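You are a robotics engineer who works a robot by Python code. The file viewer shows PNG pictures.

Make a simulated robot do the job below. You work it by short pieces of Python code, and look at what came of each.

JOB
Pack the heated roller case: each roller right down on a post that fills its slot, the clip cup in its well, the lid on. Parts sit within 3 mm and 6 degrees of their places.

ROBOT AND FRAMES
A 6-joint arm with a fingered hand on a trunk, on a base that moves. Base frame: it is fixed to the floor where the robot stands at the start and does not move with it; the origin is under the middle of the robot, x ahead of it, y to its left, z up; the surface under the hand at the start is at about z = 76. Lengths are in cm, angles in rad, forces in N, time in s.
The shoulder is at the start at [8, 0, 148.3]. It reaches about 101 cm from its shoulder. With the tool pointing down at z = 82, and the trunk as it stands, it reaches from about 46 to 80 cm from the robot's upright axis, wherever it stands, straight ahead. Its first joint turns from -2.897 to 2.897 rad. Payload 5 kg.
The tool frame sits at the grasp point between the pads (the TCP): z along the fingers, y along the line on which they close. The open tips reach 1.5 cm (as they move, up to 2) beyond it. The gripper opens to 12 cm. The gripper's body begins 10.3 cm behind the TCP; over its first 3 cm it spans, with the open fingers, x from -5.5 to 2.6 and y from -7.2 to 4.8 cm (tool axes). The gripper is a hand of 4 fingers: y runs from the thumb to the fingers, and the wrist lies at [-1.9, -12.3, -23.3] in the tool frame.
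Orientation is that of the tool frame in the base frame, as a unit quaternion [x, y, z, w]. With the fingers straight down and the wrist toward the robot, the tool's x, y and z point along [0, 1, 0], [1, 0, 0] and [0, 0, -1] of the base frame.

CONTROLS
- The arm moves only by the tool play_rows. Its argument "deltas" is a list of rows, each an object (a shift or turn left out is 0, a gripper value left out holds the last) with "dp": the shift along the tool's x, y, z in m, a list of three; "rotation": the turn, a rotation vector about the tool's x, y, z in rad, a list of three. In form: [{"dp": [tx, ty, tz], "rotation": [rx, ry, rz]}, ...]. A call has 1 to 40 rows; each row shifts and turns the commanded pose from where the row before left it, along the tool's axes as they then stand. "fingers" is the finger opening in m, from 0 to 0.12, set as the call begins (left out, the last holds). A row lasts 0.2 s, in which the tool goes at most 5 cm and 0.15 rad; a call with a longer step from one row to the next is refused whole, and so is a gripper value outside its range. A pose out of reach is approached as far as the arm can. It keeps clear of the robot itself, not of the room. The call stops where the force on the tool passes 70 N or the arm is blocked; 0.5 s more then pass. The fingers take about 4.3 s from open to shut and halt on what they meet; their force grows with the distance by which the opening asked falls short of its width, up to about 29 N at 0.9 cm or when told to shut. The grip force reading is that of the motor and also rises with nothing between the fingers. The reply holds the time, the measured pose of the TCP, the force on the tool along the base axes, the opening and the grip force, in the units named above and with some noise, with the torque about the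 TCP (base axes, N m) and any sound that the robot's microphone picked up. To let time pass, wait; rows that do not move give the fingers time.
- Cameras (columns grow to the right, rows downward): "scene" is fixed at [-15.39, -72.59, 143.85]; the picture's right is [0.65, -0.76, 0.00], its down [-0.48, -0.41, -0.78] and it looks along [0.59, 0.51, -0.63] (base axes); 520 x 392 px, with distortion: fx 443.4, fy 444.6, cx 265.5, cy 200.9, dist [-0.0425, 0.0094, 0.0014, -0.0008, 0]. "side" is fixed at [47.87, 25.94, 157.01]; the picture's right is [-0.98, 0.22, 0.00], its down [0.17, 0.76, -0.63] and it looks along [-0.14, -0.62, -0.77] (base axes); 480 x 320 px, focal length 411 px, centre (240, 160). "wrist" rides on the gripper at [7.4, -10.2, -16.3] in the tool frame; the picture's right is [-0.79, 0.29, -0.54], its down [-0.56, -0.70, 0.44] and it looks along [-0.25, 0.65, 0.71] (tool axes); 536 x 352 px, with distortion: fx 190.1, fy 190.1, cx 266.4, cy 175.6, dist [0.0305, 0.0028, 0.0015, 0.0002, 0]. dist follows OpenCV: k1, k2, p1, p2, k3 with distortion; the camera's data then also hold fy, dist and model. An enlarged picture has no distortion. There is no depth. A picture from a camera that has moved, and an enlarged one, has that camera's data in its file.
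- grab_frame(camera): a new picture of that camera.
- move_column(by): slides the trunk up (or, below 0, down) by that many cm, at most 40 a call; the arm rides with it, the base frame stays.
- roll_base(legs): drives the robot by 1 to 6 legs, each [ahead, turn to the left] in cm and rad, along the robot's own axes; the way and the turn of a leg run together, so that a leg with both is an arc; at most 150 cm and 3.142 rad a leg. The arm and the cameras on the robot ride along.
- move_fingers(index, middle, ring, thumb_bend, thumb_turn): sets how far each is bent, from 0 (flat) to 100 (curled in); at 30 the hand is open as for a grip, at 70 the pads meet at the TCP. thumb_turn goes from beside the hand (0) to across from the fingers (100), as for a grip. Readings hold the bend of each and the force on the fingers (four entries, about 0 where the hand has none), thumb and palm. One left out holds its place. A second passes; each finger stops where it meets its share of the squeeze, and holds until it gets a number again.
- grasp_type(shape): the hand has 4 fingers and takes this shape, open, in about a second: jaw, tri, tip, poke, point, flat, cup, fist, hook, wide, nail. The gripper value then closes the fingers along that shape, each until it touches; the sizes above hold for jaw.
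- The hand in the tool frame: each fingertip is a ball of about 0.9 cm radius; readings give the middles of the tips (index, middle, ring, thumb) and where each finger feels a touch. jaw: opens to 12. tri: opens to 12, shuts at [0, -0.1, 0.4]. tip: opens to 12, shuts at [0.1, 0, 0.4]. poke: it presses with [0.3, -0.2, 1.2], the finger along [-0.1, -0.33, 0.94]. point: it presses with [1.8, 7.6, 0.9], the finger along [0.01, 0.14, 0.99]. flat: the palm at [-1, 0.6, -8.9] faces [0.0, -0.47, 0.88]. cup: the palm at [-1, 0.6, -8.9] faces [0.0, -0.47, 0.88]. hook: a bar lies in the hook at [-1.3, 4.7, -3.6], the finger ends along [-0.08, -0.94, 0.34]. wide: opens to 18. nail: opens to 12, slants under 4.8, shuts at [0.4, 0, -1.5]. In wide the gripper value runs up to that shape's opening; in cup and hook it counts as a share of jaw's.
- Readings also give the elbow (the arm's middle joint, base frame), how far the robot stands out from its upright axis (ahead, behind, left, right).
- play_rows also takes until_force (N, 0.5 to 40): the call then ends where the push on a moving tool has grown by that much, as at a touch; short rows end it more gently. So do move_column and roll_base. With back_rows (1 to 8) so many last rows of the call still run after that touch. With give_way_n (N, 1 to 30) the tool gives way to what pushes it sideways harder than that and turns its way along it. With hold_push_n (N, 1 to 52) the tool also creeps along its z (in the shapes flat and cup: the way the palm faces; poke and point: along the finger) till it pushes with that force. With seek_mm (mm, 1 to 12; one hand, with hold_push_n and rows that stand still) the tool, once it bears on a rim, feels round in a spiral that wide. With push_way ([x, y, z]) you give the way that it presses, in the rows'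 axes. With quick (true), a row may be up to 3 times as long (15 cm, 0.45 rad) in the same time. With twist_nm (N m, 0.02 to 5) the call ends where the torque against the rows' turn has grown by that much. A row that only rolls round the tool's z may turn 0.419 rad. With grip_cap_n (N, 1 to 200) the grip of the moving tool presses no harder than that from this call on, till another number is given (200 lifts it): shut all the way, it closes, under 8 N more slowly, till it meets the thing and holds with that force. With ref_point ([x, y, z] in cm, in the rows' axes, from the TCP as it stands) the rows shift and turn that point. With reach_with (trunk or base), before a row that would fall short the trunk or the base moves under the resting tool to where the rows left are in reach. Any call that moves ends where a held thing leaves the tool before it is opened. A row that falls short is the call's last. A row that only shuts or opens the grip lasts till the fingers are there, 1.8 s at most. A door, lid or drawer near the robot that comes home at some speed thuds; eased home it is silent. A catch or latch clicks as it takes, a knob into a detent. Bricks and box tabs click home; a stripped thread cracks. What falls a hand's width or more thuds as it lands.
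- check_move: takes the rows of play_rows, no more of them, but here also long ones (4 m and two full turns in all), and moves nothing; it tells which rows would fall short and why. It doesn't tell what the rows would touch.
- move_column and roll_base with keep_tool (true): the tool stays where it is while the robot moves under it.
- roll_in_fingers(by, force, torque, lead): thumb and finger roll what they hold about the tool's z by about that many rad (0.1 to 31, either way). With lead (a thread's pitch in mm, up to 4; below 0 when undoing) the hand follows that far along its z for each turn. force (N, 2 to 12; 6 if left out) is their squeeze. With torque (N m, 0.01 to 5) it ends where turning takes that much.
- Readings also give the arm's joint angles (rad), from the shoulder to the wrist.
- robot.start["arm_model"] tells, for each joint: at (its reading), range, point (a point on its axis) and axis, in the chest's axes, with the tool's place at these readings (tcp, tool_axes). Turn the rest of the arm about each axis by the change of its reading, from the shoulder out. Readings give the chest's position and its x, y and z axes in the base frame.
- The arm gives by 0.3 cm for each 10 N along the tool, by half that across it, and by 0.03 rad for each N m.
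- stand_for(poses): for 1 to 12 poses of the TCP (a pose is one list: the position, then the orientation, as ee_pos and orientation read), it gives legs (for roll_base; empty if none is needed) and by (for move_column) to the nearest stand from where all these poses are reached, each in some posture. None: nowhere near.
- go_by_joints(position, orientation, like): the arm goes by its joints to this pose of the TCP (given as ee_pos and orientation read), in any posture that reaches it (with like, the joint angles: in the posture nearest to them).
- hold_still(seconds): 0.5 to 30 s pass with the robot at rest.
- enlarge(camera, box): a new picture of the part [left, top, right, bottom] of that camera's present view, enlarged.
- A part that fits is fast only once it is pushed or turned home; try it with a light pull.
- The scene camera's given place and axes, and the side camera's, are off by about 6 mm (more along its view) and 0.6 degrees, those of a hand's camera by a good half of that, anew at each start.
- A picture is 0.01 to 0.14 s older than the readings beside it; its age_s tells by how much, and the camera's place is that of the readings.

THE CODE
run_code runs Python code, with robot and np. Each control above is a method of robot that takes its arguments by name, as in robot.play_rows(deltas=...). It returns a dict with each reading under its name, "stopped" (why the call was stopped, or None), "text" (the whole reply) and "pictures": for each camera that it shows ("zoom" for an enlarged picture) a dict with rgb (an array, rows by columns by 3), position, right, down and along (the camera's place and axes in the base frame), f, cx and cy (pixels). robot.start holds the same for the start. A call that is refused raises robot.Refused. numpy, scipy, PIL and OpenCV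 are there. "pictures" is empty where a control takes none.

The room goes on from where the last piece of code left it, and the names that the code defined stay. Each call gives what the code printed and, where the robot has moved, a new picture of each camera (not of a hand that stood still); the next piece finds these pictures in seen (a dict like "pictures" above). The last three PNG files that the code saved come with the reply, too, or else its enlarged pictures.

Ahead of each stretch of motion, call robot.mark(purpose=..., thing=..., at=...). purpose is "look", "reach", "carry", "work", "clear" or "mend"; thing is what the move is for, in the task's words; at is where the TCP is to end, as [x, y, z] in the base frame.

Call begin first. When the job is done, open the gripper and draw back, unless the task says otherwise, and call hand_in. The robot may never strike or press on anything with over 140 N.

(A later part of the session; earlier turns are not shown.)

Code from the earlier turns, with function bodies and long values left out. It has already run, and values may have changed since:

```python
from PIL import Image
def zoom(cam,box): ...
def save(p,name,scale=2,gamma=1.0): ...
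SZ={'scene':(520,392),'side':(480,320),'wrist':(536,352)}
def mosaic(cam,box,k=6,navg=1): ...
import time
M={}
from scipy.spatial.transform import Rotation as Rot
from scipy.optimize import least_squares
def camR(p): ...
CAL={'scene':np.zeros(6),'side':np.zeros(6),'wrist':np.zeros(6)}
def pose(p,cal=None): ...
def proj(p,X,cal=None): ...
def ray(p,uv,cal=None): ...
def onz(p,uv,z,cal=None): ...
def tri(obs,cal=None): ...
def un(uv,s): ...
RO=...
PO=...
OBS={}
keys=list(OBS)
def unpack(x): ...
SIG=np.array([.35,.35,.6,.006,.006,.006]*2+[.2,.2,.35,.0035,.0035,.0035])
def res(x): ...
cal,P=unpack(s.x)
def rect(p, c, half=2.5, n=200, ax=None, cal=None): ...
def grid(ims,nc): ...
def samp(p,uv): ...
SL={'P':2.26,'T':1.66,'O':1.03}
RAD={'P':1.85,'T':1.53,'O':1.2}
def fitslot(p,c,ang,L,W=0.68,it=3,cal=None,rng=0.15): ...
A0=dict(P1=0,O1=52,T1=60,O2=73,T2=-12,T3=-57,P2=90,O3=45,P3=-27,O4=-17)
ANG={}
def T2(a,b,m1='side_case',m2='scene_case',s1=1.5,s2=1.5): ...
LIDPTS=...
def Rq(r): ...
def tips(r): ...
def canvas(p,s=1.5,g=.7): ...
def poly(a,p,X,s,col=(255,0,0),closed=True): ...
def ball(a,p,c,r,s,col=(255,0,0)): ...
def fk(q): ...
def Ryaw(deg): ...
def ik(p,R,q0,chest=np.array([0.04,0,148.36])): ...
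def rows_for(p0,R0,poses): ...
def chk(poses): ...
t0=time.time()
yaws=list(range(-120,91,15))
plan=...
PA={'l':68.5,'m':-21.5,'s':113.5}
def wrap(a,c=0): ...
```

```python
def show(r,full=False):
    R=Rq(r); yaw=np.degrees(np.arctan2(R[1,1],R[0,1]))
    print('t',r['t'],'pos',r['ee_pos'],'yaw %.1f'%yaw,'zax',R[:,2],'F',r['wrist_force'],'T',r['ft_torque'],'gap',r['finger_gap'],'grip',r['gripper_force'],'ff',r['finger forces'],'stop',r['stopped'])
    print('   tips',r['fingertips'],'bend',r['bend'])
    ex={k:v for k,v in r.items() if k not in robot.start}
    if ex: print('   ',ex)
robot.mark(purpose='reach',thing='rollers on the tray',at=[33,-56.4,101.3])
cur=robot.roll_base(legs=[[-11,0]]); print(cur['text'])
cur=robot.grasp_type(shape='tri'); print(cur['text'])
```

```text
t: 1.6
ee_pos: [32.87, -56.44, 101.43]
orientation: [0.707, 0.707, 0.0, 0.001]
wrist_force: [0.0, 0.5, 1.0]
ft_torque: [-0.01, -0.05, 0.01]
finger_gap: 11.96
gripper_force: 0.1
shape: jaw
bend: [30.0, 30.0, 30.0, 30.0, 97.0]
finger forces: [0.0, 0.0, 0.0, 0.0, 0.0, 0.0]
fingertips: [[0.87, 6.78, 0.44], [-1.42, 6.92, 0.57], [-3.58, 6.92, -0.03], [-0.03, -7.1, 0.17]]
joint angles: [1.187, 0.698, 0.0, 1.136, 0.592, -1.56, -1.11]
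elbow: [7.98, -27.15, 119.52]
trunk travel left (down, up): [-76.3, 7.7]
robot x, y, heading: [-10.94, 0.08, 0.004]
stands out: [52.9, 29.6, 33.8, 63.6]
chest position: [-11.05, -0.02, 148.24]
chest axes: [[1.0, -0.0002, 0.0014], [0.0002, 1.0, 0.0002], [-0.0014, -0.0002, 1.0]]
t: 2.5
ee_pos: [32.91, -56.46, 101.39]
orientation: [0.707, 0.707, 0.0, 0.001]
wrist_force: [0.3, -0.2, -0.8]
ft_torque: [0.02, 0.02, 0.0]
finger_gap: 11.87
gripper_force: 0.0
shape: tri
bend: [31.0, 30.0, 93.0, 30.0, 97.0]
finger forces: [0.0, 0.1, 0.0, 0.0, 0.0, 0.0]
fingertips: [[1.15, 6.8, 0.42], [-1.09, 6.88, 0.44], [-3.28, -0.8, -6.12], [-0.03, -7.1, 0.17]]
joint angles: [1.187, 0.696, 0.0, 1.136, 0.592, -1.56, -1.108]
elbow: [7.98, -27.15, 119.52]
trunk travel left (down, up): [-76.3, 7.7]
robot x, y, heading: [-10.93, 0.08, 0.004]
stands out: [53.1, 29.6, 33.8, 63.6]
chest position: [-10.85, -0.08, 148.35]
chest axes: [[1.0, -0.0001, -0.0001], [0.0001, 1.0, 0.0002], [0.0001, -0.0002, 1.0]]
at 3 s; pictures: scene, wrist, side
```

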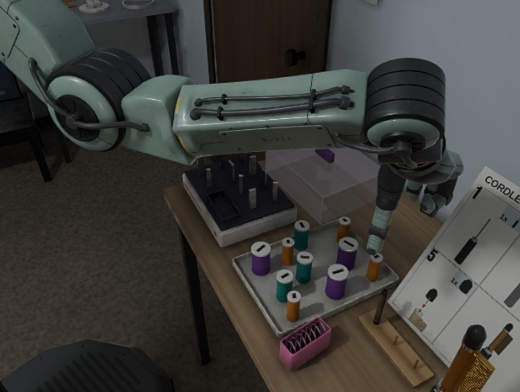

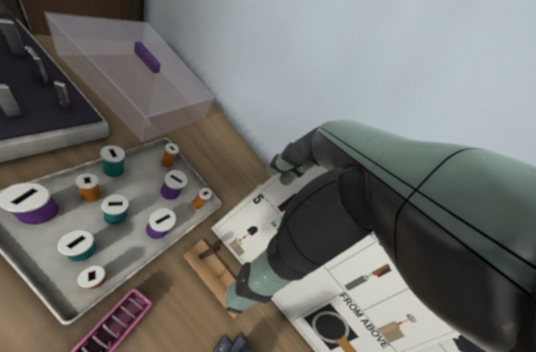

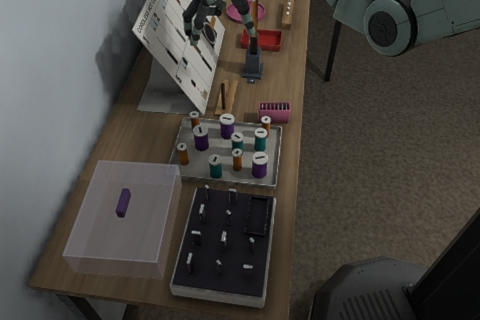

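```python
def full_px(cam,X):
    p=dict(robot.grab_frame(camera=cam)['pictures'][cam]) if cam=='wrist' else dict(robot.start['pictures'][cam]); p['cam']=cam
    uv=proj(p,X)
    if 'dist' in p:
        x=(uv[...,0]-p['cx'])/p['f'];y=(uv[...,1]-p['cy'])/p['f'];k1,k2,p1,p2,_=p['dist'];r2=x*x+y*y;g=1+k1*r2+k2*r2*r2
        uv=np.stack([(x*g+2*p1*x*y+p2*(r2+2*x*x))*p['f']+p['cx'],(y*g+p1*(r2+2*y*y)+2*p2*x*y)*p['fy']+p['cy']],-1)
    return uv
def look(cam,X,k=6):
    u,v=full_px(cam,np.array(X,float));W,H=SZ[cam];w,h=W/k,H/k
    l=float(np.clip(u-w/2,0,W-w));t=float(np.clip(v-h/2,0,H-h))
    p=dict(zoom(cam,[l,t,l+w,t+h]));p['cam']=cam;return p
M['wrist1']=mosaic('wrist',[0,10,230,330],k=4); print(M['wrist1']['position'])
for k in RO:
    p=M['wrist1']
    c,a,L,W,e=fitslot(p,P[k],np.radians(A0[k]),SL[k[0]],rng=.25)
    c,a,L,W,e=fitslot(p,c,a,SL[k[0]])
    print(k,c-P[k],'%.1f %.3f %.3f %.3f'%(np.degrees(a)-ANG[k],L,W,e)); OBS[k].append((p,proj(p,c)))
a=canvas(M['wrist1'],1)
for k in PO: ball(a,M['wrist1'],P[k],.1,1)
Image.fromarray(a).save('a.png')
for n,c in(('b.png','scene'),('c.png','side')):
    p=look(c,np.array(cur['ee_pos'])+[0,0,4],4); a=canvas(p,2)
    for t in tips(cur): ball(a,p,t,.9,2)
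    Image.fromarray(a).save(n)
```

```text
[ 22.78 -49.19 117.6 ]
P1 [-0.209 -0.082  0.   ] -0.2 2.263 0.660 0.001
O1 [-0.197 -0.13   0.   ] -0.4 1.054 0.658 0.003
T1 [-0.211 -0.116  0.   ] 0.3 1.652 0.655 0.003
O2 [-0.228 -0.147  0.   ] 0.2 1.060 0.659 0.002
T2 [-0.216 -0.118  0.   ] 0.0 1.660 0.659 0.001
T3 [-0.183 -0.125  0.   ] 0.2 1.659 0.659 0.003
P2 [-0.219 -0.131  0.   ] 0.0 2.247 0.657 0.002
O3 [-0.211 -0.129  0.   ] -0.3 1.057 0.666 0.001
P3 [-0.165 -0.131  0.   ] -0.1 2.256 0.652 0.002
O4 [-0.206 -0.143  0.   ] -0.1 1.061 0.660 0.002
at 3 s; pictures: a.png, b.png, c.png
```

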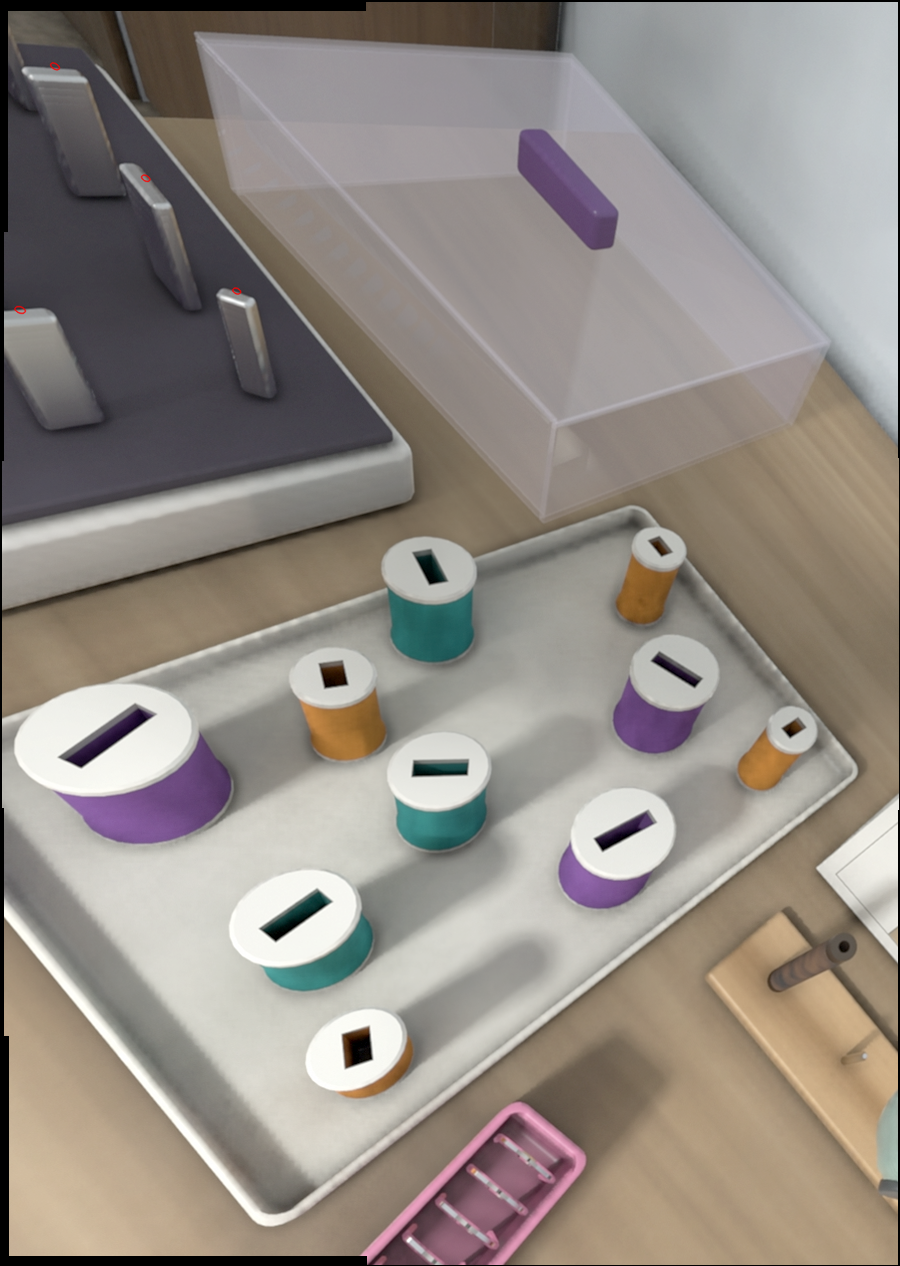

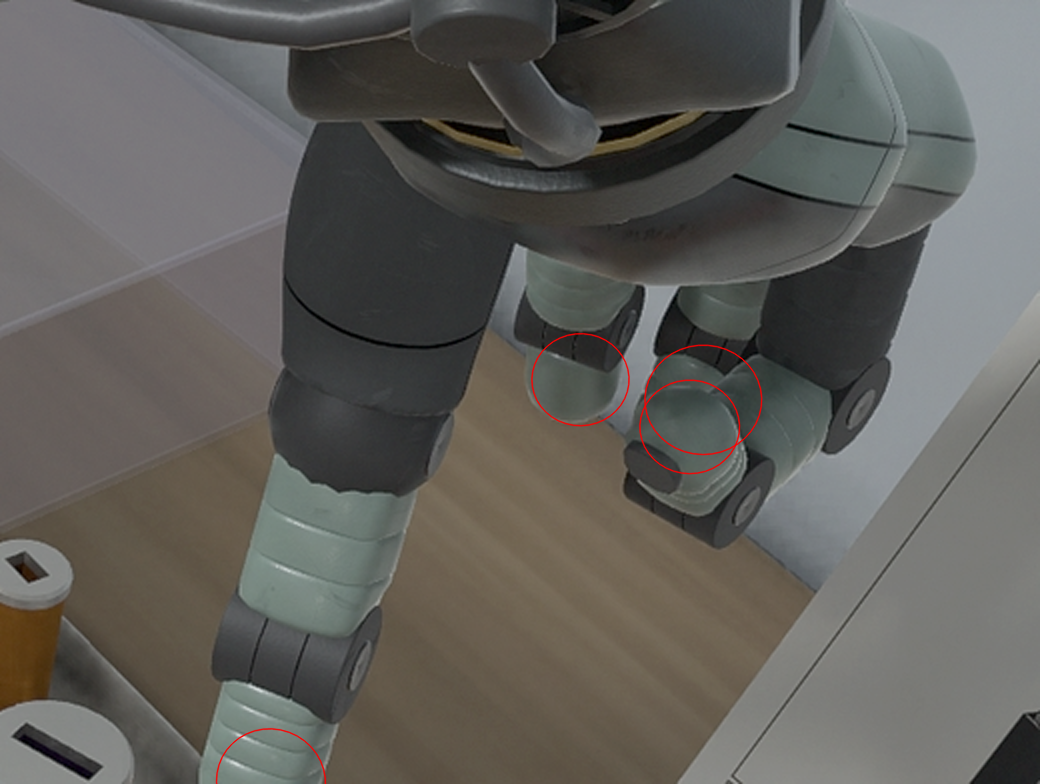

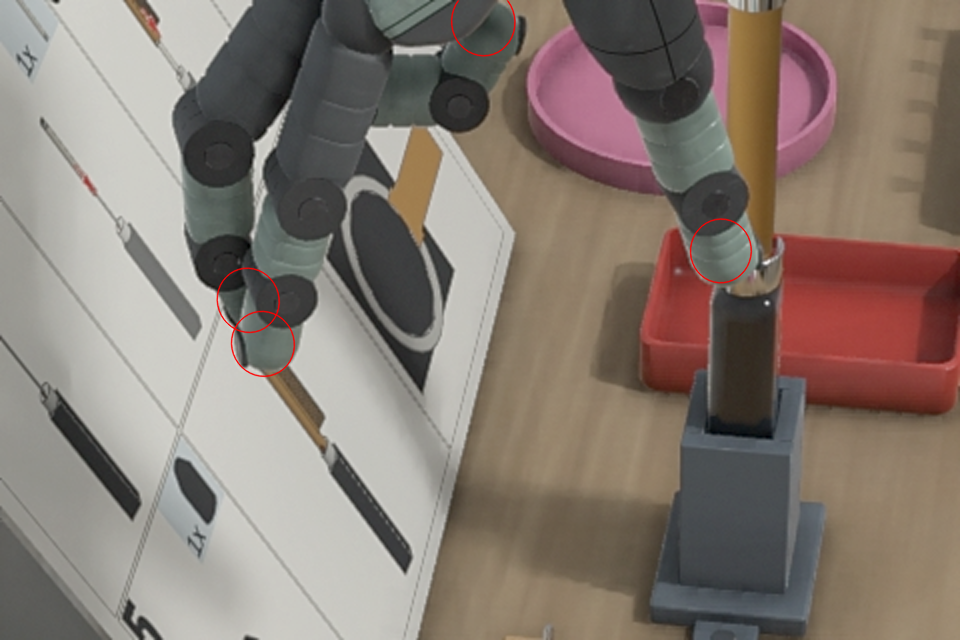

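```python
from functools import lru_cache
RB={'P':1.75,'T':1.42,'O':1.1}; CL={'P':'l','T':'m','O':'s'}; CI={v:k for k,v in CL.items()}
def gap_of(r): return r+np.sqrt((r+.9)**2-1.12**2)-.9
YS=np.arange(-75,36,2.5)
def clr(c,r,yaw,extra,c2,r2):
    g=gap_of(r);yc=r-g/2;g+=extra;y=np.radians(yaw);ey=np.stack([np.cos(y),np.sin(y)],-1);ex=np.stack([-np.sin(y),np.cos(y)],-1)
    o=[]
    for fx,fy,fr in((1.12,g/2+.9,1.0),(-1.12,g/2+.9,1.0),(-1.2,g/2+1.4,1.0),(0,-g/2-1.0,1.1)):
        o.append(np.linalg.norm(c[:2]+fx*ex+(fy-yc)*ey-c2[:2],axis=-1)-fr-r2)
    return np.min(o,0)
RK=list(RO);PK=list(PO)
YP={k:wrap(YS-(PA[CL[k[0]]]-ANG[k]),-35) for k in RK}
CR={(k,j):clr(P[k],RB[k[0]],YP[k],1.3,P[j],RAD[j[0]]) for k in RK for j in RK if j!=k}
CP={(k,j):clr(P[k],RB[CI[k[0]]],YS,.9,P[j],RAD[CI[j[0]]]) for k in PK for j in PK if j!=k}
def bare(k,j):
    a=np.radians(PA[j[0]]);d=np.array([np.cos(a),np.sin(a),0])*(SL[CI[j[0]]]-.67)/2
    return np.min([clr(P[k],RB[CI[k[0]]],YS,.9,P[j]+s*d,.3) for s in(-1,0,1)],0)
CB={(k,j):bare(k,j) for k in PK for j in PK if j!=k}
@lru_cache(None)
def cr(k,rs): return np.min([CR[k,j] for j in rs if j!=k]+[np.full(len(YS),5.)],0)
@lru_cache(None)
def cp(k,ps): return np.min([(CB if j in ps else CP)[k,j] for j in PK if j!=k],0)
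@lru_cache(None)
def crc(k,rs):
    yp=YP[k];c=10*np.maximum(0,.9-cr(k,rs))**2+((yp+30)/100)**2+(np.maximum(0,yp-10)/10)**2+(np.maximum(0,-85-yp)/10)**2
    if k=='O4': c=c+(np.maximum(0,-22-yp)/5)**2+(np.maximum(0,yp-0)/10)**2
    return c
@lru_cache(None)
def cpc(k,ps): return 10*np.maximum(0,.9-cp(k,ps))**2+((YS+8)/60)**2
@lru_cache(None)
def best(rs,ps):
    if not rs: return 0,()
    b=(1e9,())
    for k in rs:
        for p in ps:
            if CL[k[0]]!=p[0]: continue
            c=crc(k,rs)+cpc(p,ps);i=int(c.argmin())
            if c[i]>5: continue
            v,seq=best(tuple(j for j in rs if j!=k),tuple(j for j in ps if j!=p))
            if v+c[i]<b[0]: b=(v+c[i],((k,p,round(float(YP[k][i]),1),float(YS[i]),round(float(cr(k,rs)[i]),2),round(float(cp(p,ps)[i]),2)),)+seq)
    return b
t0=time.time();v,seq=best(tuple(RK),tuple(PK));print(v,time.time()-t0)
for s_ in seq:print(s_)
```

```text
2.5938239217612264 1.1583702564239502
('T3', 'm3', -38.5, -5.0, 0.97, 0.91)
('O1', 's2', -68.8, -5.0, 0.91, 1.35)
('T2', 'm1', -6.5, -15.0, 2.14, 1.15)
('O3', 's1', -58.4, 10.0, 4.68, 0.95)
('O4', 's3', -0.1, -45.0, 2.69, 1.8)
('P2', 'l1', -31.5, -52.5, 3.14, 0.89)
('P3', 'l2', -73.0, 22.5, 5.0, 0.99)
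('T1', 'm2', -80.0, 20.0, 4.16, 0.9)
('O2', 's4', -37.1, 7.5, 5.0, 0.86)
('P1', 'l3', -58.5, 10.0, 5.0, 0.92)
at 3 s; pictures: none, as the robot has not moved
```

```python
cmd_p=np.array([32.9,-56.43,101.38]);cmd_R=Ryaw(0)
LOG=[]
def play(poses,**kw):
    global cur,cmd_p,cmd_R
    rows=rows_for(cmd_p,cmd_R,poses)
    cur=robot.play_rows(deltas=rows,**kw)
    if cur['stopped']: cmd_p=np.array(cur['ee_pos']);cmd_R=poses[-1][1] if np.linalg.norm(Rot.from_matrix(poses[-1][1].T@Rq(cur)).as_rotvec())<.015 else Rq(cur)
    else: cmd_p=np.array(poses[-1][0],float);cmd_R=poses[-1][1]
    show(cur);print('   cmd',cmd_p,'meas-cmd',np.array(cur['ee_pos'])-cmd_p)
    LOG.append((cmd_p.copy(),cmd_R.copy(),{k:v for k,v in cur.items() if k!='pictures'}))
    return cur
def path(wps,R1,v=3.2,w=0.11,nmin=3,blend=3.0,turn=(0,1),p0=None,R0=None):
    p0=cmd_p if p0 is None else p0;R0=cmd_R if R0 is None else R0
    W=[np.array(p0,float)]+[np.array(x,float) for x in wps];pts=[W[0]]
    for i in range(1,len(W)-1):
        a,b,c=W[i-1],W[i],W[i+1];la=np.linalg.norm(b-a);lc=np.linalg.norm(c-b)
        A=b+(a-b)/la*min(blend,la*(.5 if i>1 else .9));C=b+(c-b)/lc*min(blend,lc*(.5 if i<len(W)-2 else .9))
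        for t in np.linspace(0,1,15): pts.append((1-t)**2*A+2*t*(1-t)*b+t*t*C)
    pts.append(W[-1]);pts=np.array(pts);s=np.r_[0,np.cumsum(np.linalg.norm(np.diff(pts,axis=0),axis=1)+1e-9)];L=s[-1]
    rv=Rot.from_matrix(R1@R0.T).as_rotvec();n=nmin
    while True:
        t=(np.arange(n)+.5)/n;vel=np.sin(np.pi/2*np.clip(np.minimum(t,1-t)/.3,0,1));u=np.cumsum(vel)/vel.sum()
        f=np.clip((u-turn[0])/(turn[1]-turn[0]),0,1);f=.6*f+.4*f*f*(3-2*f)
        if np.diff(np.r_[0,u]).max()*L<=v and np.diff(np.r_[0,f]).max()*np.linalg.norm(rv)<=w:break
        n+=1
    return [(np.array([np.interp(ui*L,s,pts[:,j]) for j in range(3)]),Rot.from_rotvec(rv*fi).as_matrix()@R0) for ui,fi in zip(u,f)]
def grip_pose(k,yaw,z=82.0):
    r=RB[k[0]];R=Ryaw(yaw);p=P[k]-R[:,1]*(r-gap_of(r)/2);p[2]=z;return p,R
k='T3';gp,R=grip_pose(k,-38.5)
robot.mark(purpose='reach',thing='medium roller',at=gp.tolist())
ps=path([[*gp[:2],90],[*gp[:2],85.3]],R,nmin=15,blend=6,turn=(0,.85));print(len(ps))
play(ps,fingers=0.039)
def views(X,k=6,extra=None,cams=('scene','side','wrist'),s=1.5):
    V={};ims=[]
    for c in cams:
        p=look(c,X,k if c!='wrist' else 4);V[c]=p
    draw(V,extra,s);return V
def draw(V,extra=None,s=1.5,name='a.png'):
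    ims=[]
    for c,p in V.items():
        a=canvas(p,s,.75)
        if extra: extra(a,p,s)
        ims.append(a)
    H=max(a.shape[0] for a in ims)
    Image.fromarray(np.hstack([np.pad(a,((0,H-a.shape[0]),(0,0),(0,0))) for a in ims])).save(name)
def dtips(a,p,s):
    for t in tips(cur)[[0,1,3]]: ball(a,p,t,.9,s)
V=views(P[k]+[0,0,1],extra=dtips,s=1.2)
```

```text
15
t 5.9 pos [32.72, -40.55, 85.29] yaw -38.3 zax [ 0.002  0.001 -1.   ] F [0.2, -0.1, -0.4] T [-0.02, 0.0, 0.0] gap 4.02 grip 0.1 ff [0.0, 0.1, 0.1, 0.1, 0.0, 0.1] stop None
   tips [[1.11, 2.91, 0.4], [-1.04, 2.73, 0.57], [-3.28, -0.76, -6.49], [0.07, -2.93, 0.25]] bend [57.0, 57.0, 95.0, 57.0, 100.0]
    {"joints allow a turn about the tool's z of": [2.618, -1.92]}
   cmd [ 32.601 -40.667  85.3  ] meas-cmd [ 0.119  0.117 -0.01 ]
at 6 s; pictures: scene, wrist, side, a.png
```

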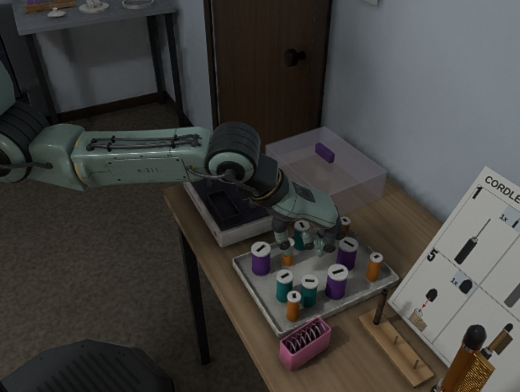

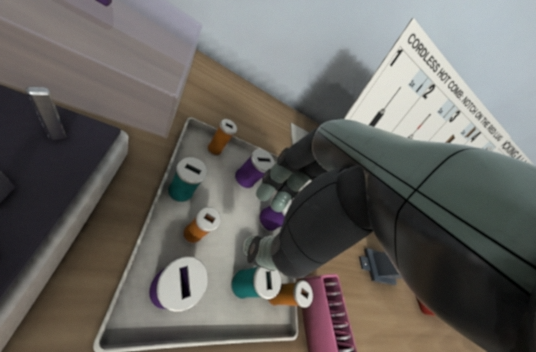

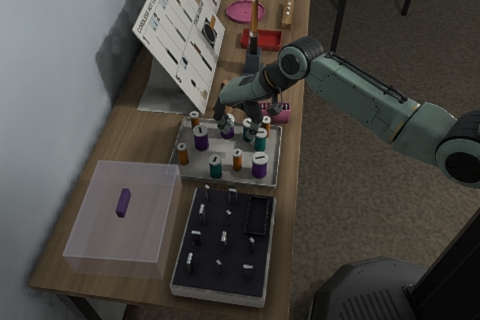

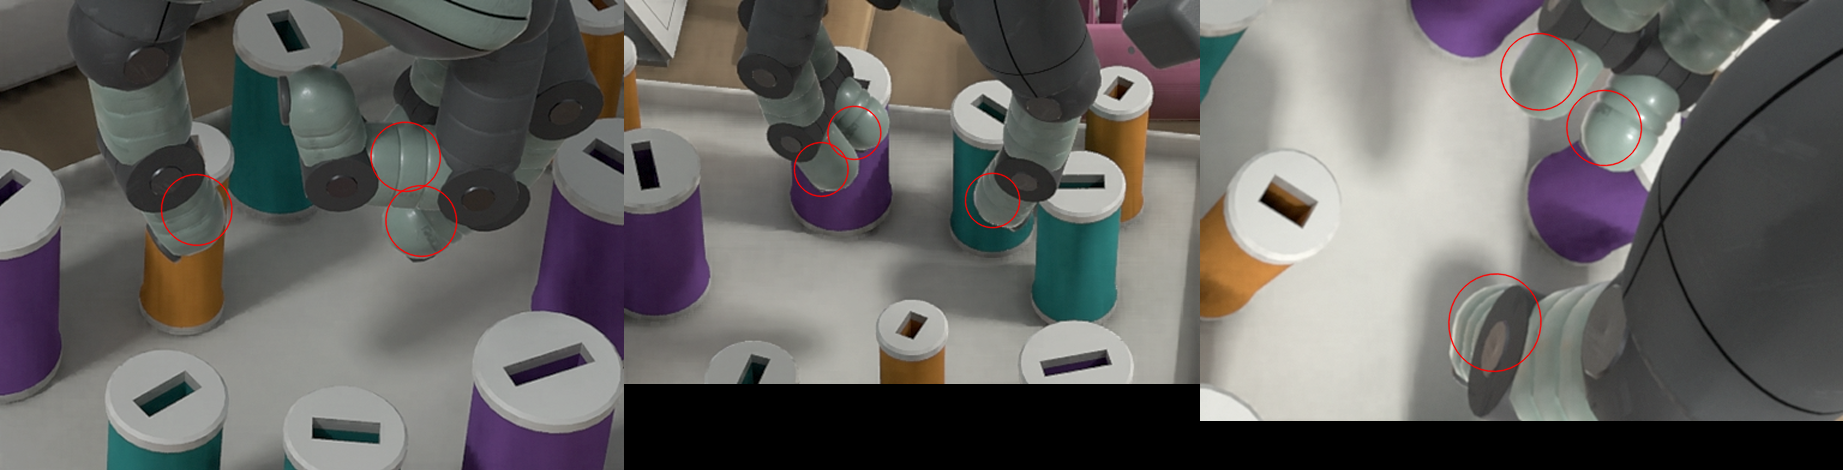

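```python
print(cur['text'])
X,e=tri([(V['scene'],un((346,430),1.2)),(V['side'],un((1000-624,110),1.2))]);print(X,e)
M['scene_t2']=mosaic('scene',[228,210,402,374]);M['side_t2']=mosaic('side',[165,95,298,192]);M['wrist2']=mosaic('wrist',[0,70,330,352],k=4)
P['T3']=onz(V['scene'],un((346,430),1.2),82.796)
for k in RO:
    for m in('scene_t2','side_t2','wrist2'):
        p=M[m]
        c,a,L,W,e=fitslot(p,P[k],np.radians(ANG[k]),SL[k[0]],rng=.25 if m!='wrist2' else .35,it=1)
        c,a,L,W,e=fitslot(p,c,a,SL[k[0]])
        if e<.01 and abs(L-SL[k[0]])<.1 and abs(W-.67)<.05: print(k,m,c,c-P[k],'%.1f %.3f %.3f %.3f'%(np.degrees(a)-ANG[k],L,W,e))
save(M['scene_t2'],'a.png',1,.8)
a=canvas(M['wrist2'],1)
for k in list(PO)+RK: ball(a,M['wrist2'],P[k],.1,1)
Image.fromarray(a).save('b.png')
```

```text
t: 5.9
ee_pos: [32.72, -40.55, 85.29]
orientation: [0.9, 0.436, 0.001, 0.0]
wrist_force: [0.2, -0.1, -0.4]
ft_torque: [-0.02, 0.0, 0.0]
finger_gap: 4.02
gripper_force: 0.1
shape: tri
bend: [57.0, 57.0, 95.0, 57.0, 100.0]
finger forces: [0.0, 0.1, 0.1, 0.1, 0.0, 0.1]
fingertips: [[1.11, 2.91, 0.4], [-1.04, 2.73, 0.57], [-3.28, -0.76, -6.49], [0.07, -2.93, 0.25]]
joint angles: [0.951, 0.11, 0.0, 1.585, 0.195, -1.077, -0.321]
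elbow: [2.16, -6.9, 108.36]
joints allow a turn about the tool's z of: [2.618, -1.92]
trunk travel left (down, up): [-76.3, 7.7]
robot x, y, heading: [-10.93, 0.08, 0.004]
stands out: [49.8, 29.6, 33.8, 47.6]
chest position: [-10.86, -0.06, 148.35]
chest axes: [[1.0, -0.0001, 0.0], [0.0001, 1.0, 0.0001], [0.0, -0.0001, 1.0]]
[ 28.69  -44.864  82.792] [0.087, 0.087]
P1 scene_t2 [ 29.017 -33.035  82.796] [0.013 0.037 0.   ] -0.0 2.279 0.680 0.002
P1 side_t2 [ 29.008 -33.056  82.796] [0.004 0.016 0.   ] 0.0 2.267 0.671 0.006
P1 wrist2 [ 29.047 -33.069  82.796] [0.043 0.003 0.   ] 0.0 2.274 0.677 0.001
O1 side_t2 [ 33.874 -35.848  82.796] [ 0.022 -0.019  0.   ] -0.2 1.070 0.669 0.005
O1 wrist2 [ 33.93  -35.861  82.796] [ 0.078 -0.032  0.   ] 0.1 1.071 0.669 0.001
T1 scene_t2 [ 39.419 -34.929  82.796] [0.023 0.036 0.   ] 0.1 1.682 0.680 0.003
T1 side_t2 [ 39.423 -34.951  82.796] [0.027 0.014 0.   ] -0.0 1.672 0.668 0.005
T1 wrist2 [ 39.467 -34.949  82.796] [0.07  0.016 0.   ] 0.3 1.654 0.664 0.002
O2 scene_t2 [ 46.443 -40.668  82.796] [0.023 0.007 0.   ] 0.1 1.083 0.678 0.003
O2 side_t2 [ 46.46  -40.685  82.796] [ 0.041 -0.011  0.   ] 0.0 1.070 0.672 0.005
O2 wrist2 [ 46.454 -40.661  82.796] [0.034 0.013 0.   ] 0.4 1.067 0.657 0.003
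T2 scene_t2 [ 26.783 -40.816  82.796] [0.01  0.002 0.   ] 0.0 1.677 0.681 0.002
T3 scene_t2 [ 28.781 -44.881  82.796] [0.006 0.019 0.   ] 0.3 1.667 0.683 0.004
P2 scene_t2 [ 41.21  -44.969  82.796] [-0.002  0.013  0.   ] -0.2 2.275 0.678 0.002
P2 side_t2 [ 41.225 -44.991  82.796] [ 0.013 -0.01   0.   ] 0.2 2.270 0.661 0.006
P2 wrist2 [ 41.269 -44.99   82.796] [ 0.057 -0.009  0.   ] -0.2 2.265 0.657 0.003
O3 scene_t2 [ 24.3   -44.87   82.796] [0.016 0.001 0.   ] 0.1 1.080 0.679 0.003
O3 side_t2 [ 24.291 -44.899  82.796] [ 0.007 -0.028  0.   ] -0.1 1.062 0.663 0.004
O3 wrist2 [ 24.298 -45.004  82.796] [ 0.013 -0.133  0.   ] -0.2 1.078 0.673 0.001
P3 scene_t2 [ 33.919 -47.437  82.796] [0.033 0.011 0.   ] -0.0 2.275 0.681 0.003
O4 scene_t2 [ 41.79  -50.824  82.796] [-0.002  0.004  0.   ] 0.1 1.080 0.681 0.003
O4 side_t2 [ 41.807 -50.854  82.796] [ 0.015 -0.027  0.   ] -0.0 1.076 0.673 0.006
at 6 s; pictures: a.png, b.png
```

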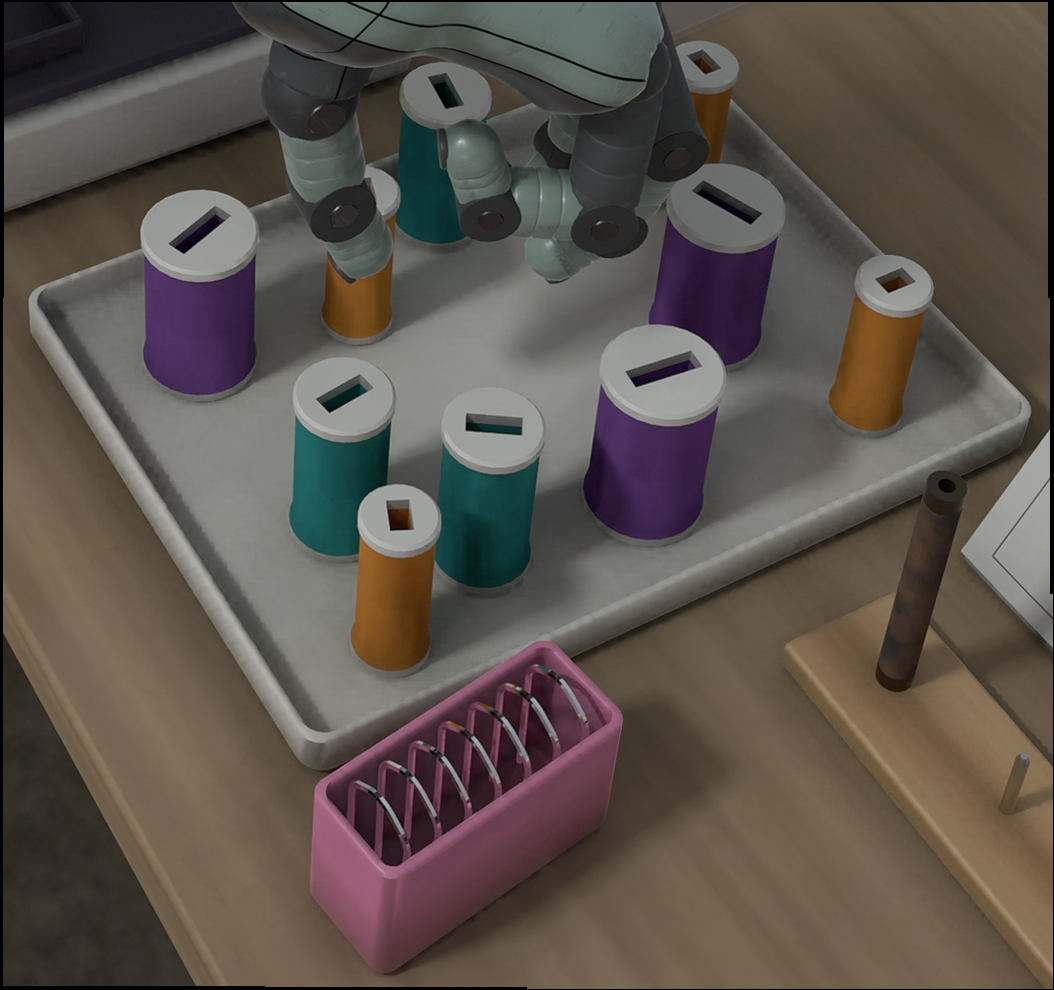

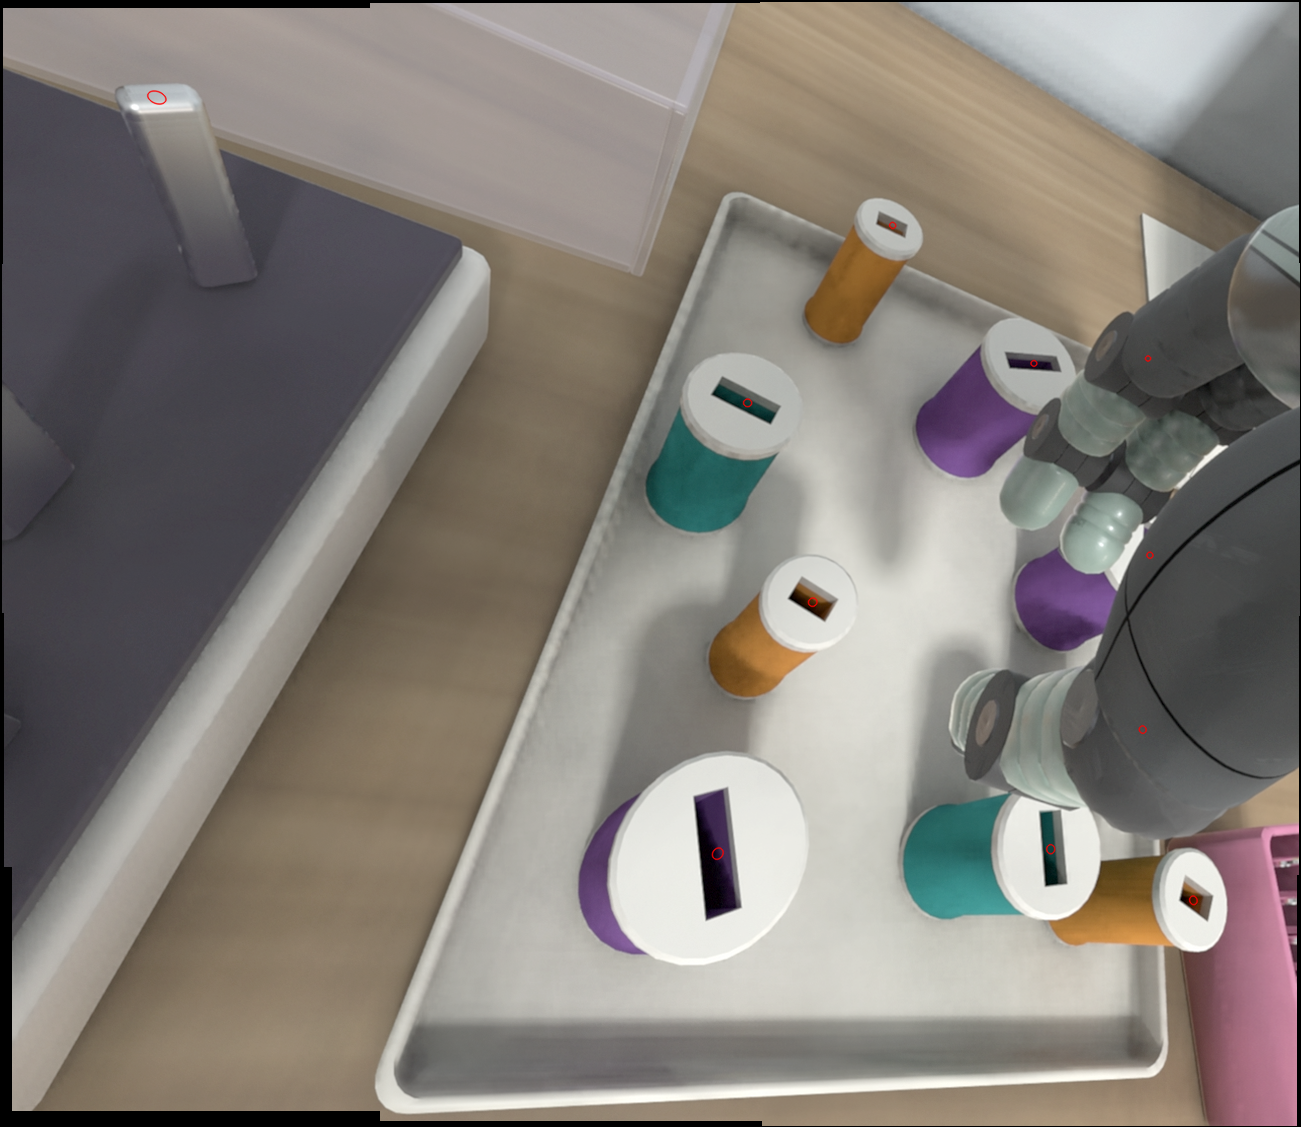

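```python
M['wrist0']['view']=0;M['wrist1']['view']=1;M['wrist2']['view']=2;V['wrist']['view']=2
for k in('P1','O1','T1','O2','P2','O3'):
    p=M['wrist2'];c,a,L,W,e=fitslot(p,P[k],np.radians(ANG[k]),SL[k[0]],rng=.3,it=1);c,a,L,W,e=fitslot(p,c,a,SL[k[0]]);OBS[k].append((p,proj(p,c)))
OBS['s1'].append((M['wrist2'],np.array([160,96.])))
FREE={}
for k,(a,b,c) in LIDPTS.items(): FREE[k]=[(M['side_lid'],un(a,1.4)),(M['scene_lid'],un(b,1.4))]+([(M['wrist0'],un(c,1))] if c else [])
for k,uv in dict(la=(830,344),lb=(555,421),lc=(194,33),ld=(573,54),le=(543,520)).items(): FREE[k].append((M['wrist1'],np.array(uv,float)))
FREE['le'].append((M['wrist2'],np.array([641,276.])))
views_r=[robot.start,dict(ee_pos=[32.91,-56.46,101.39],orientation=[.707,.707,0,.001]),{k:v for k,v in cur.items() if k!='pictures'}]
V1=dict(V)
TIP=[(0,[.83,6.85,.42],M['side_hand0'],un((197,436),1.5)),(0,[0,-7,.18],M['side_hand0'],un((728,341),1.5)),
(0,[.83,6.85,.42],M['scene_hand0'],un((439,598),1.5)),(0,[-1.4,6.9,.53],M['scene_hand0'],un((553,645),1.5)),(0,[-3.6,6.97,0],M['scene_hand0'],un((675,668),1.5)),(0,[0,-7,.18],M['scene_hand0'],un((149,960),1.5)),
(2,[1.1,2.87,.45],V1['side'],un((830-624,165),1.2)),(2,[0.03,-2.97,.28],V1['side'],un((1002-624,198),1.2)),
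(2,[-1.07,2.82,.5],V1['scene'],un((421,224),1.2)),(2,[0.03,-2.97,.28],V1['scene'],un((186,218),1.2)),
(2,[1.1,2.87,.45],V1['wrist'],un((1545-1200,84),1.2)),(2,[-1.07,2.82,.5],V1['wrist'],un((1621-1200,135),1.2))]
fk_=list(FREE)
def unpack2(x):
    cal={'scene':x[:6],'side':x[6:12],'wrist':x[12:18]};N=x[18:36].reshape(3,6)
    PP={k:np.array([x[40+2*i],x[41+2*i],x[36] if k in RO else x[37]]) for i,k in enumerate(keys)}
    o=40+2*len(keys)
    for i,k in enumerate(fk_): PP[k]=np.array([x[o+2*i],x[o+2*i+1],x[38] if k in('la','lb','lc','ld') else x[39]])
    return cal,N,PP
def toview(X,i,N):
    c=np.array(views_r[i]['ee_pos']);return Rot.from_rotvec(-N[i,3:]).apply(X-c-N[i,:3])+c
def res2(x):
    cal,N,PP=unpack2(x);r=[x[:18]/SIG,(N/[.07,.07,.07,.0012,.0012,.0012]).ravel()]
    for k in keys+fk_:
        for p,uv in (OBS[k] if k in OBS else FREE[k]):
            X=toview(PP[k],p['view'],N) if p['cam']=='wrist' else PP[k]
            r.append((proj(p,X,cal)-uv)/(0.3 if k in RO else (1.0 if p['cam']!='wrist' else 2)))
    for i,t,p,uv in TIP:
        v=Rq(views_r[i])@np.array(t);c=np.array(views_r[i]['ee_pos'])
        X=c+v if p['cam']=='wrist' else c+N[i,:3]+Rot.from_rotvec(N[i,3:]).apply(v)
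        r.append((proj(p,X,cal)-uv)/p['f']*np.linalg.norm(X-p['position'])/.08)
    return np.concatenate(r)
x0=np.r_[CAL['scene'],CAL['side'],CAL['wrist'],np.zeros(18),82.8,86.6,84.25,76.2,np.concatenate([tri(OBS[k])[0][:2] for k in keys]),np.concatenate([tri(FREE[k])[0][:2] for k in fk_])]
s=least_squares(res2,x0,loss='soft_l1',f_scale=2);cal,N,PP=unpack2(s.x);print(cal,N,np.sqrt(np.mean(s.fun[36:]**2)),s.fun[-24:],sep='\n')
print(np.sqrt(np.diag(np.linalg.inv(s.jac.T@s.jac)))[36:44])
CAL.update({k:v.copy() for k,v in cal.items()})
for k in PP: print(k,PP[k],PP[k]-P[k] if k in P else '')
P.update(PP)
P['T3']=onz(V1['scene'],un((346,430),1.2),P['P1'][2])
for k in RO:
    c,a,L,W,e=fitslot(M['scene_t2'] if k=='T3' else M['scene_tray'],P[k],np.radians(ANG[k]),SL[k[0]])
    if k=='T3': P[k]=c;ANG[k]=np.degrees(a)
    else: ANG[k]=(np.degrees(a)+np.degrees(fitslot(M['side_tray'],P[k],a,SL[k[0]])[1]))/2
print(P['T3'],ANG)
print('D',np.array(cur['ee_pos'])+N[2,:3]-cmd_p)
```

```text
{'scene': array([ 0.138,  0.189, -0.049, -0.007, -0.003, -0.01 ]), 'side': array([ 0.029, -0.245, -0.258, -0.002,  0.006,  0.007]), 'wrist': array([-0.102, -0.149,  0.436,  0.007,  0.001,  0.006])}
[[-0.081 -0.085  0.065 -0.002 -0.    -0.   ]
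 [ 0.123  0.005 -0.024  0.    -0.001  0.   ]
 [-0.02   0.096 -0.039  0.001 -0.001  0.   ]]
0.6549591629560797
[-1.648 -0.553 -0.67  -1.871  1.365  0.749  1.017  1.144  1.785  0.634  0.421  0.232  0.096  1.911 -0.054  0.66  -2.002 -1.074 -0.234 -1.574 -1.937
 -1.149 -3.67  -1.274]
[0.072 0.071 0.075 0.091 0.069 0.077 0.064 0.071]
P1 [ 29.243 -33.046  82.691] [ 0.24   0.026 -0.105]
O1 [ 34.115 -35.838  82.691] [ 0.263 -0.009 -0.105]
T1 [ 39.664 -34.942  82.691] [ 0.268  0.022 -0.105]
O2 [ 46.71  -40.682  82.691] [ 0.29  -0.008 -0.105]
T2 [ 27.008 -40.84   82.691] [ 0.235 -0.022 -0.105]
T3 [ 32.984 -40.772  82.691] [ 4.208  4.129 -0.105]
P2 [ 41.478 -44.992  82.691] [ 0.266 -0.011 -0.105]
O3 [ 24.527 -44.905  82.691] [ 0.243 -0.034 -0.105]
P3 [ 34.172 -47.467  82.691] [ 0.286 -0.019 -0.105]
O4 [ 42.067 -50.859  82.691] [ 0.275 -0.031 -0.105]
s1 [ 43.149 -24.812  86.517] [ 0.234 -0.007 -0.1  ]
m1 [ 38.059 -22.757  86.517] [ 0.239  0.019 -0.1  ]
l1 [ 45.184 -19.668  86.517] [ 0.246  0.025 -0.1  ]
s2 [ 40.089 -17.673  86.517] [ 0.238  0.027 -0.1  ]
m2 [ 47.186 -14.57   86.517] [ 0.245  0.032 -0.1  ]
l2 [ 42.092 -12.534  86.517] [ 0.237  0.034 -0.1  ]
s3 [ 36.986 -10.542  86.517] [ 0.229  0.036 -0.1  ]
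l3 [49.215 -9.456 86.517] [ 0.245  0.039 -0.1  ]
s4 [44.133 -7.423 86.517] [ 0.237  0.041 -0.1  ]
m3 [39.014 -5.405 86.517] [ 0.229  0.043 -0.1  ]
la [ 65.976 -39.559  84.19 ] 
lb [ 48.288 -33.97   84.19 ] 
lc [ 55.395 -11.197  84.19 ] 
ld [ 73.138 -16.78   84.19 ] 
le [ 48.351 -33.927  76.128] 
lf [ 55.464 -11.197  76.128] 
lg [ 65.958 -39.546  76.128] 
[ 29.019 -44.913  82.691] {'P1': np.float64(8.463197407915995e-05), 'O1': np.float64(49.752509573143385), 'T1': np.float64(58.54640212483273), 'O2': np.float64(68.81602043478186), 'T2': np.float64(-13.023751533706692), 'T3': np.float64(-54.602639629886845), 'P2': np.float64(89.48284175884694), 'O3': np.float64(45.0999438025246), 'P3': np.float64(-27.043899260141323), 'O4': np.float64(-21.59850731529115)}
D [ 0.098  0.213 -0.049]
at 6 s; pictures: none, as the robot has not moved
```

```python
cmd_p=cmd_p+np.array([0.11,0.16,-0.03])
YP={k:wrap(YS-(PA[CL[k[0]]]-ANG[k]),-35) for k in RK}
CR={(k,j):clr(P[k],RB[k[0]],YP[k],1.3,P[j],RAD[j[0]]) for k in RK for j in RK if j!=k}
for f_ in(cr,cp,crc,cpc,best): f_.cache_clear()
v,seq=best(tuple(RK),tuple(PK));print(v)
for s_ in seq:print(s_)
GI=dict(s1=(1,-1.5),l1=(1,-.5),m2=(1,.5),l3=(1,1.5),m1=(0,-1.5),s2=(0,-.5),l2=(0,.5),s4=(0,1.5),s3=(-1,.5),m3=(-1,1.5))
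def gridp(v,k):
    a=v[2];return v[:2]+v[3]*(GI[k][0]*np.array([np.cos(a),np.sin(a)])+GI[k][1]*np.array([-np.sin(a),np.cos(a)]))
s=least_squares(lambda v:np.concatenate([gridp(v,k)-P[k][:2] for k in GI]),[41,-15,-.37,5.5]);G=s.x;print(G,np.degrees(G[2]),s.fun)
for k in GI: P[k][:2]=gridp(G,k)
ca=np.degrees(G[2]);PA={'l':ca+90,'m':ca,'s':ca+135}
def rectpts(c,ang,L,W,z=None):
    a=np.radians(ang);u=np.array([np.cos(a),np.sin(a),0]);v=np.array([-u[1],u[0],0]);c=np.array(c,float).copy()
    if z is not None:c[2]=z
    return np.array([c+i*u*L/2+j*v*W/2 for i,j in((1,1),(-1,1),(-1,-1),(1,-1))])
def dbox(a,p,s,c,ang,L,W,z0,z1,col=(255,0,0)):
    A=rectpts(c,ang,L,W,z0);B=rectpts(c,ang,L,W,z1);poly(a,p,A,s,col);poly(a,p,B,s,col)
    for i in range(4): poly(a,p,np.array([A[i],B[i]]),s,col,False)
for n,m in(('a.png','side_case'),('b.png','scene_case')):
    a=canvas(M[m],3,.6);ims=[]
    for k in GI: dbox(a,M[m],3,P[k],PA[k[0]],{'l':2.1,'m':1.5,'s':.9}[k[0]],.5,81.25,86.55)
    a=np.pad(a,((300,300),(300,300),(0,0)))
    for k in GI:
        u,v=(proj(M[m],P[k]-[0,0,2.6])*3+300).astype(int);ims.append(a[v-240:v+240,u-120:u+120])
    Image.fromarray(grid(ims,5)).save(n)
```

```text
2.7287005151104866
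('O1', 's2', -68.7, -5.0, 0.93, 1.35)
('O4', 's3', -0.1, -45.0, 2.71, 1.8)
('P3', 'l2', -73.0, 22.5, 1.59, 0.99)
('T1', 'm2', -80.0, 20.0, 4.19, 0.9)
('T2', 'm3', 8.5, 0.0, 0.93, 0.86)
('O2', 's4', -37.2, 7.5, 3.75, 0.86)
('T3', 'm1', -45.6, -12.5, 0.91, 1.07)
('O3', 's1', -58.4, 10.0, 5.0, 0.95)
('P1', 'l3', -58.5, 10.0, 5.0, 0.92)
('P2', 'l1', -31.5, -52.5, 5.0, 0.89)
[ 41.084 -15.102  -0.377   5.496] -21.59003093364954 [ 0.012  0.022 -0.001 -0.012  0.02   0.001  0.013 -0.002 -0.008 -0.01  -0.016  0.016  0.004 -0.012 -0.015 -0.013 -0.001  0.017 -0.007 -0.008]
at 6 s; pictures: a.png, b.png
```

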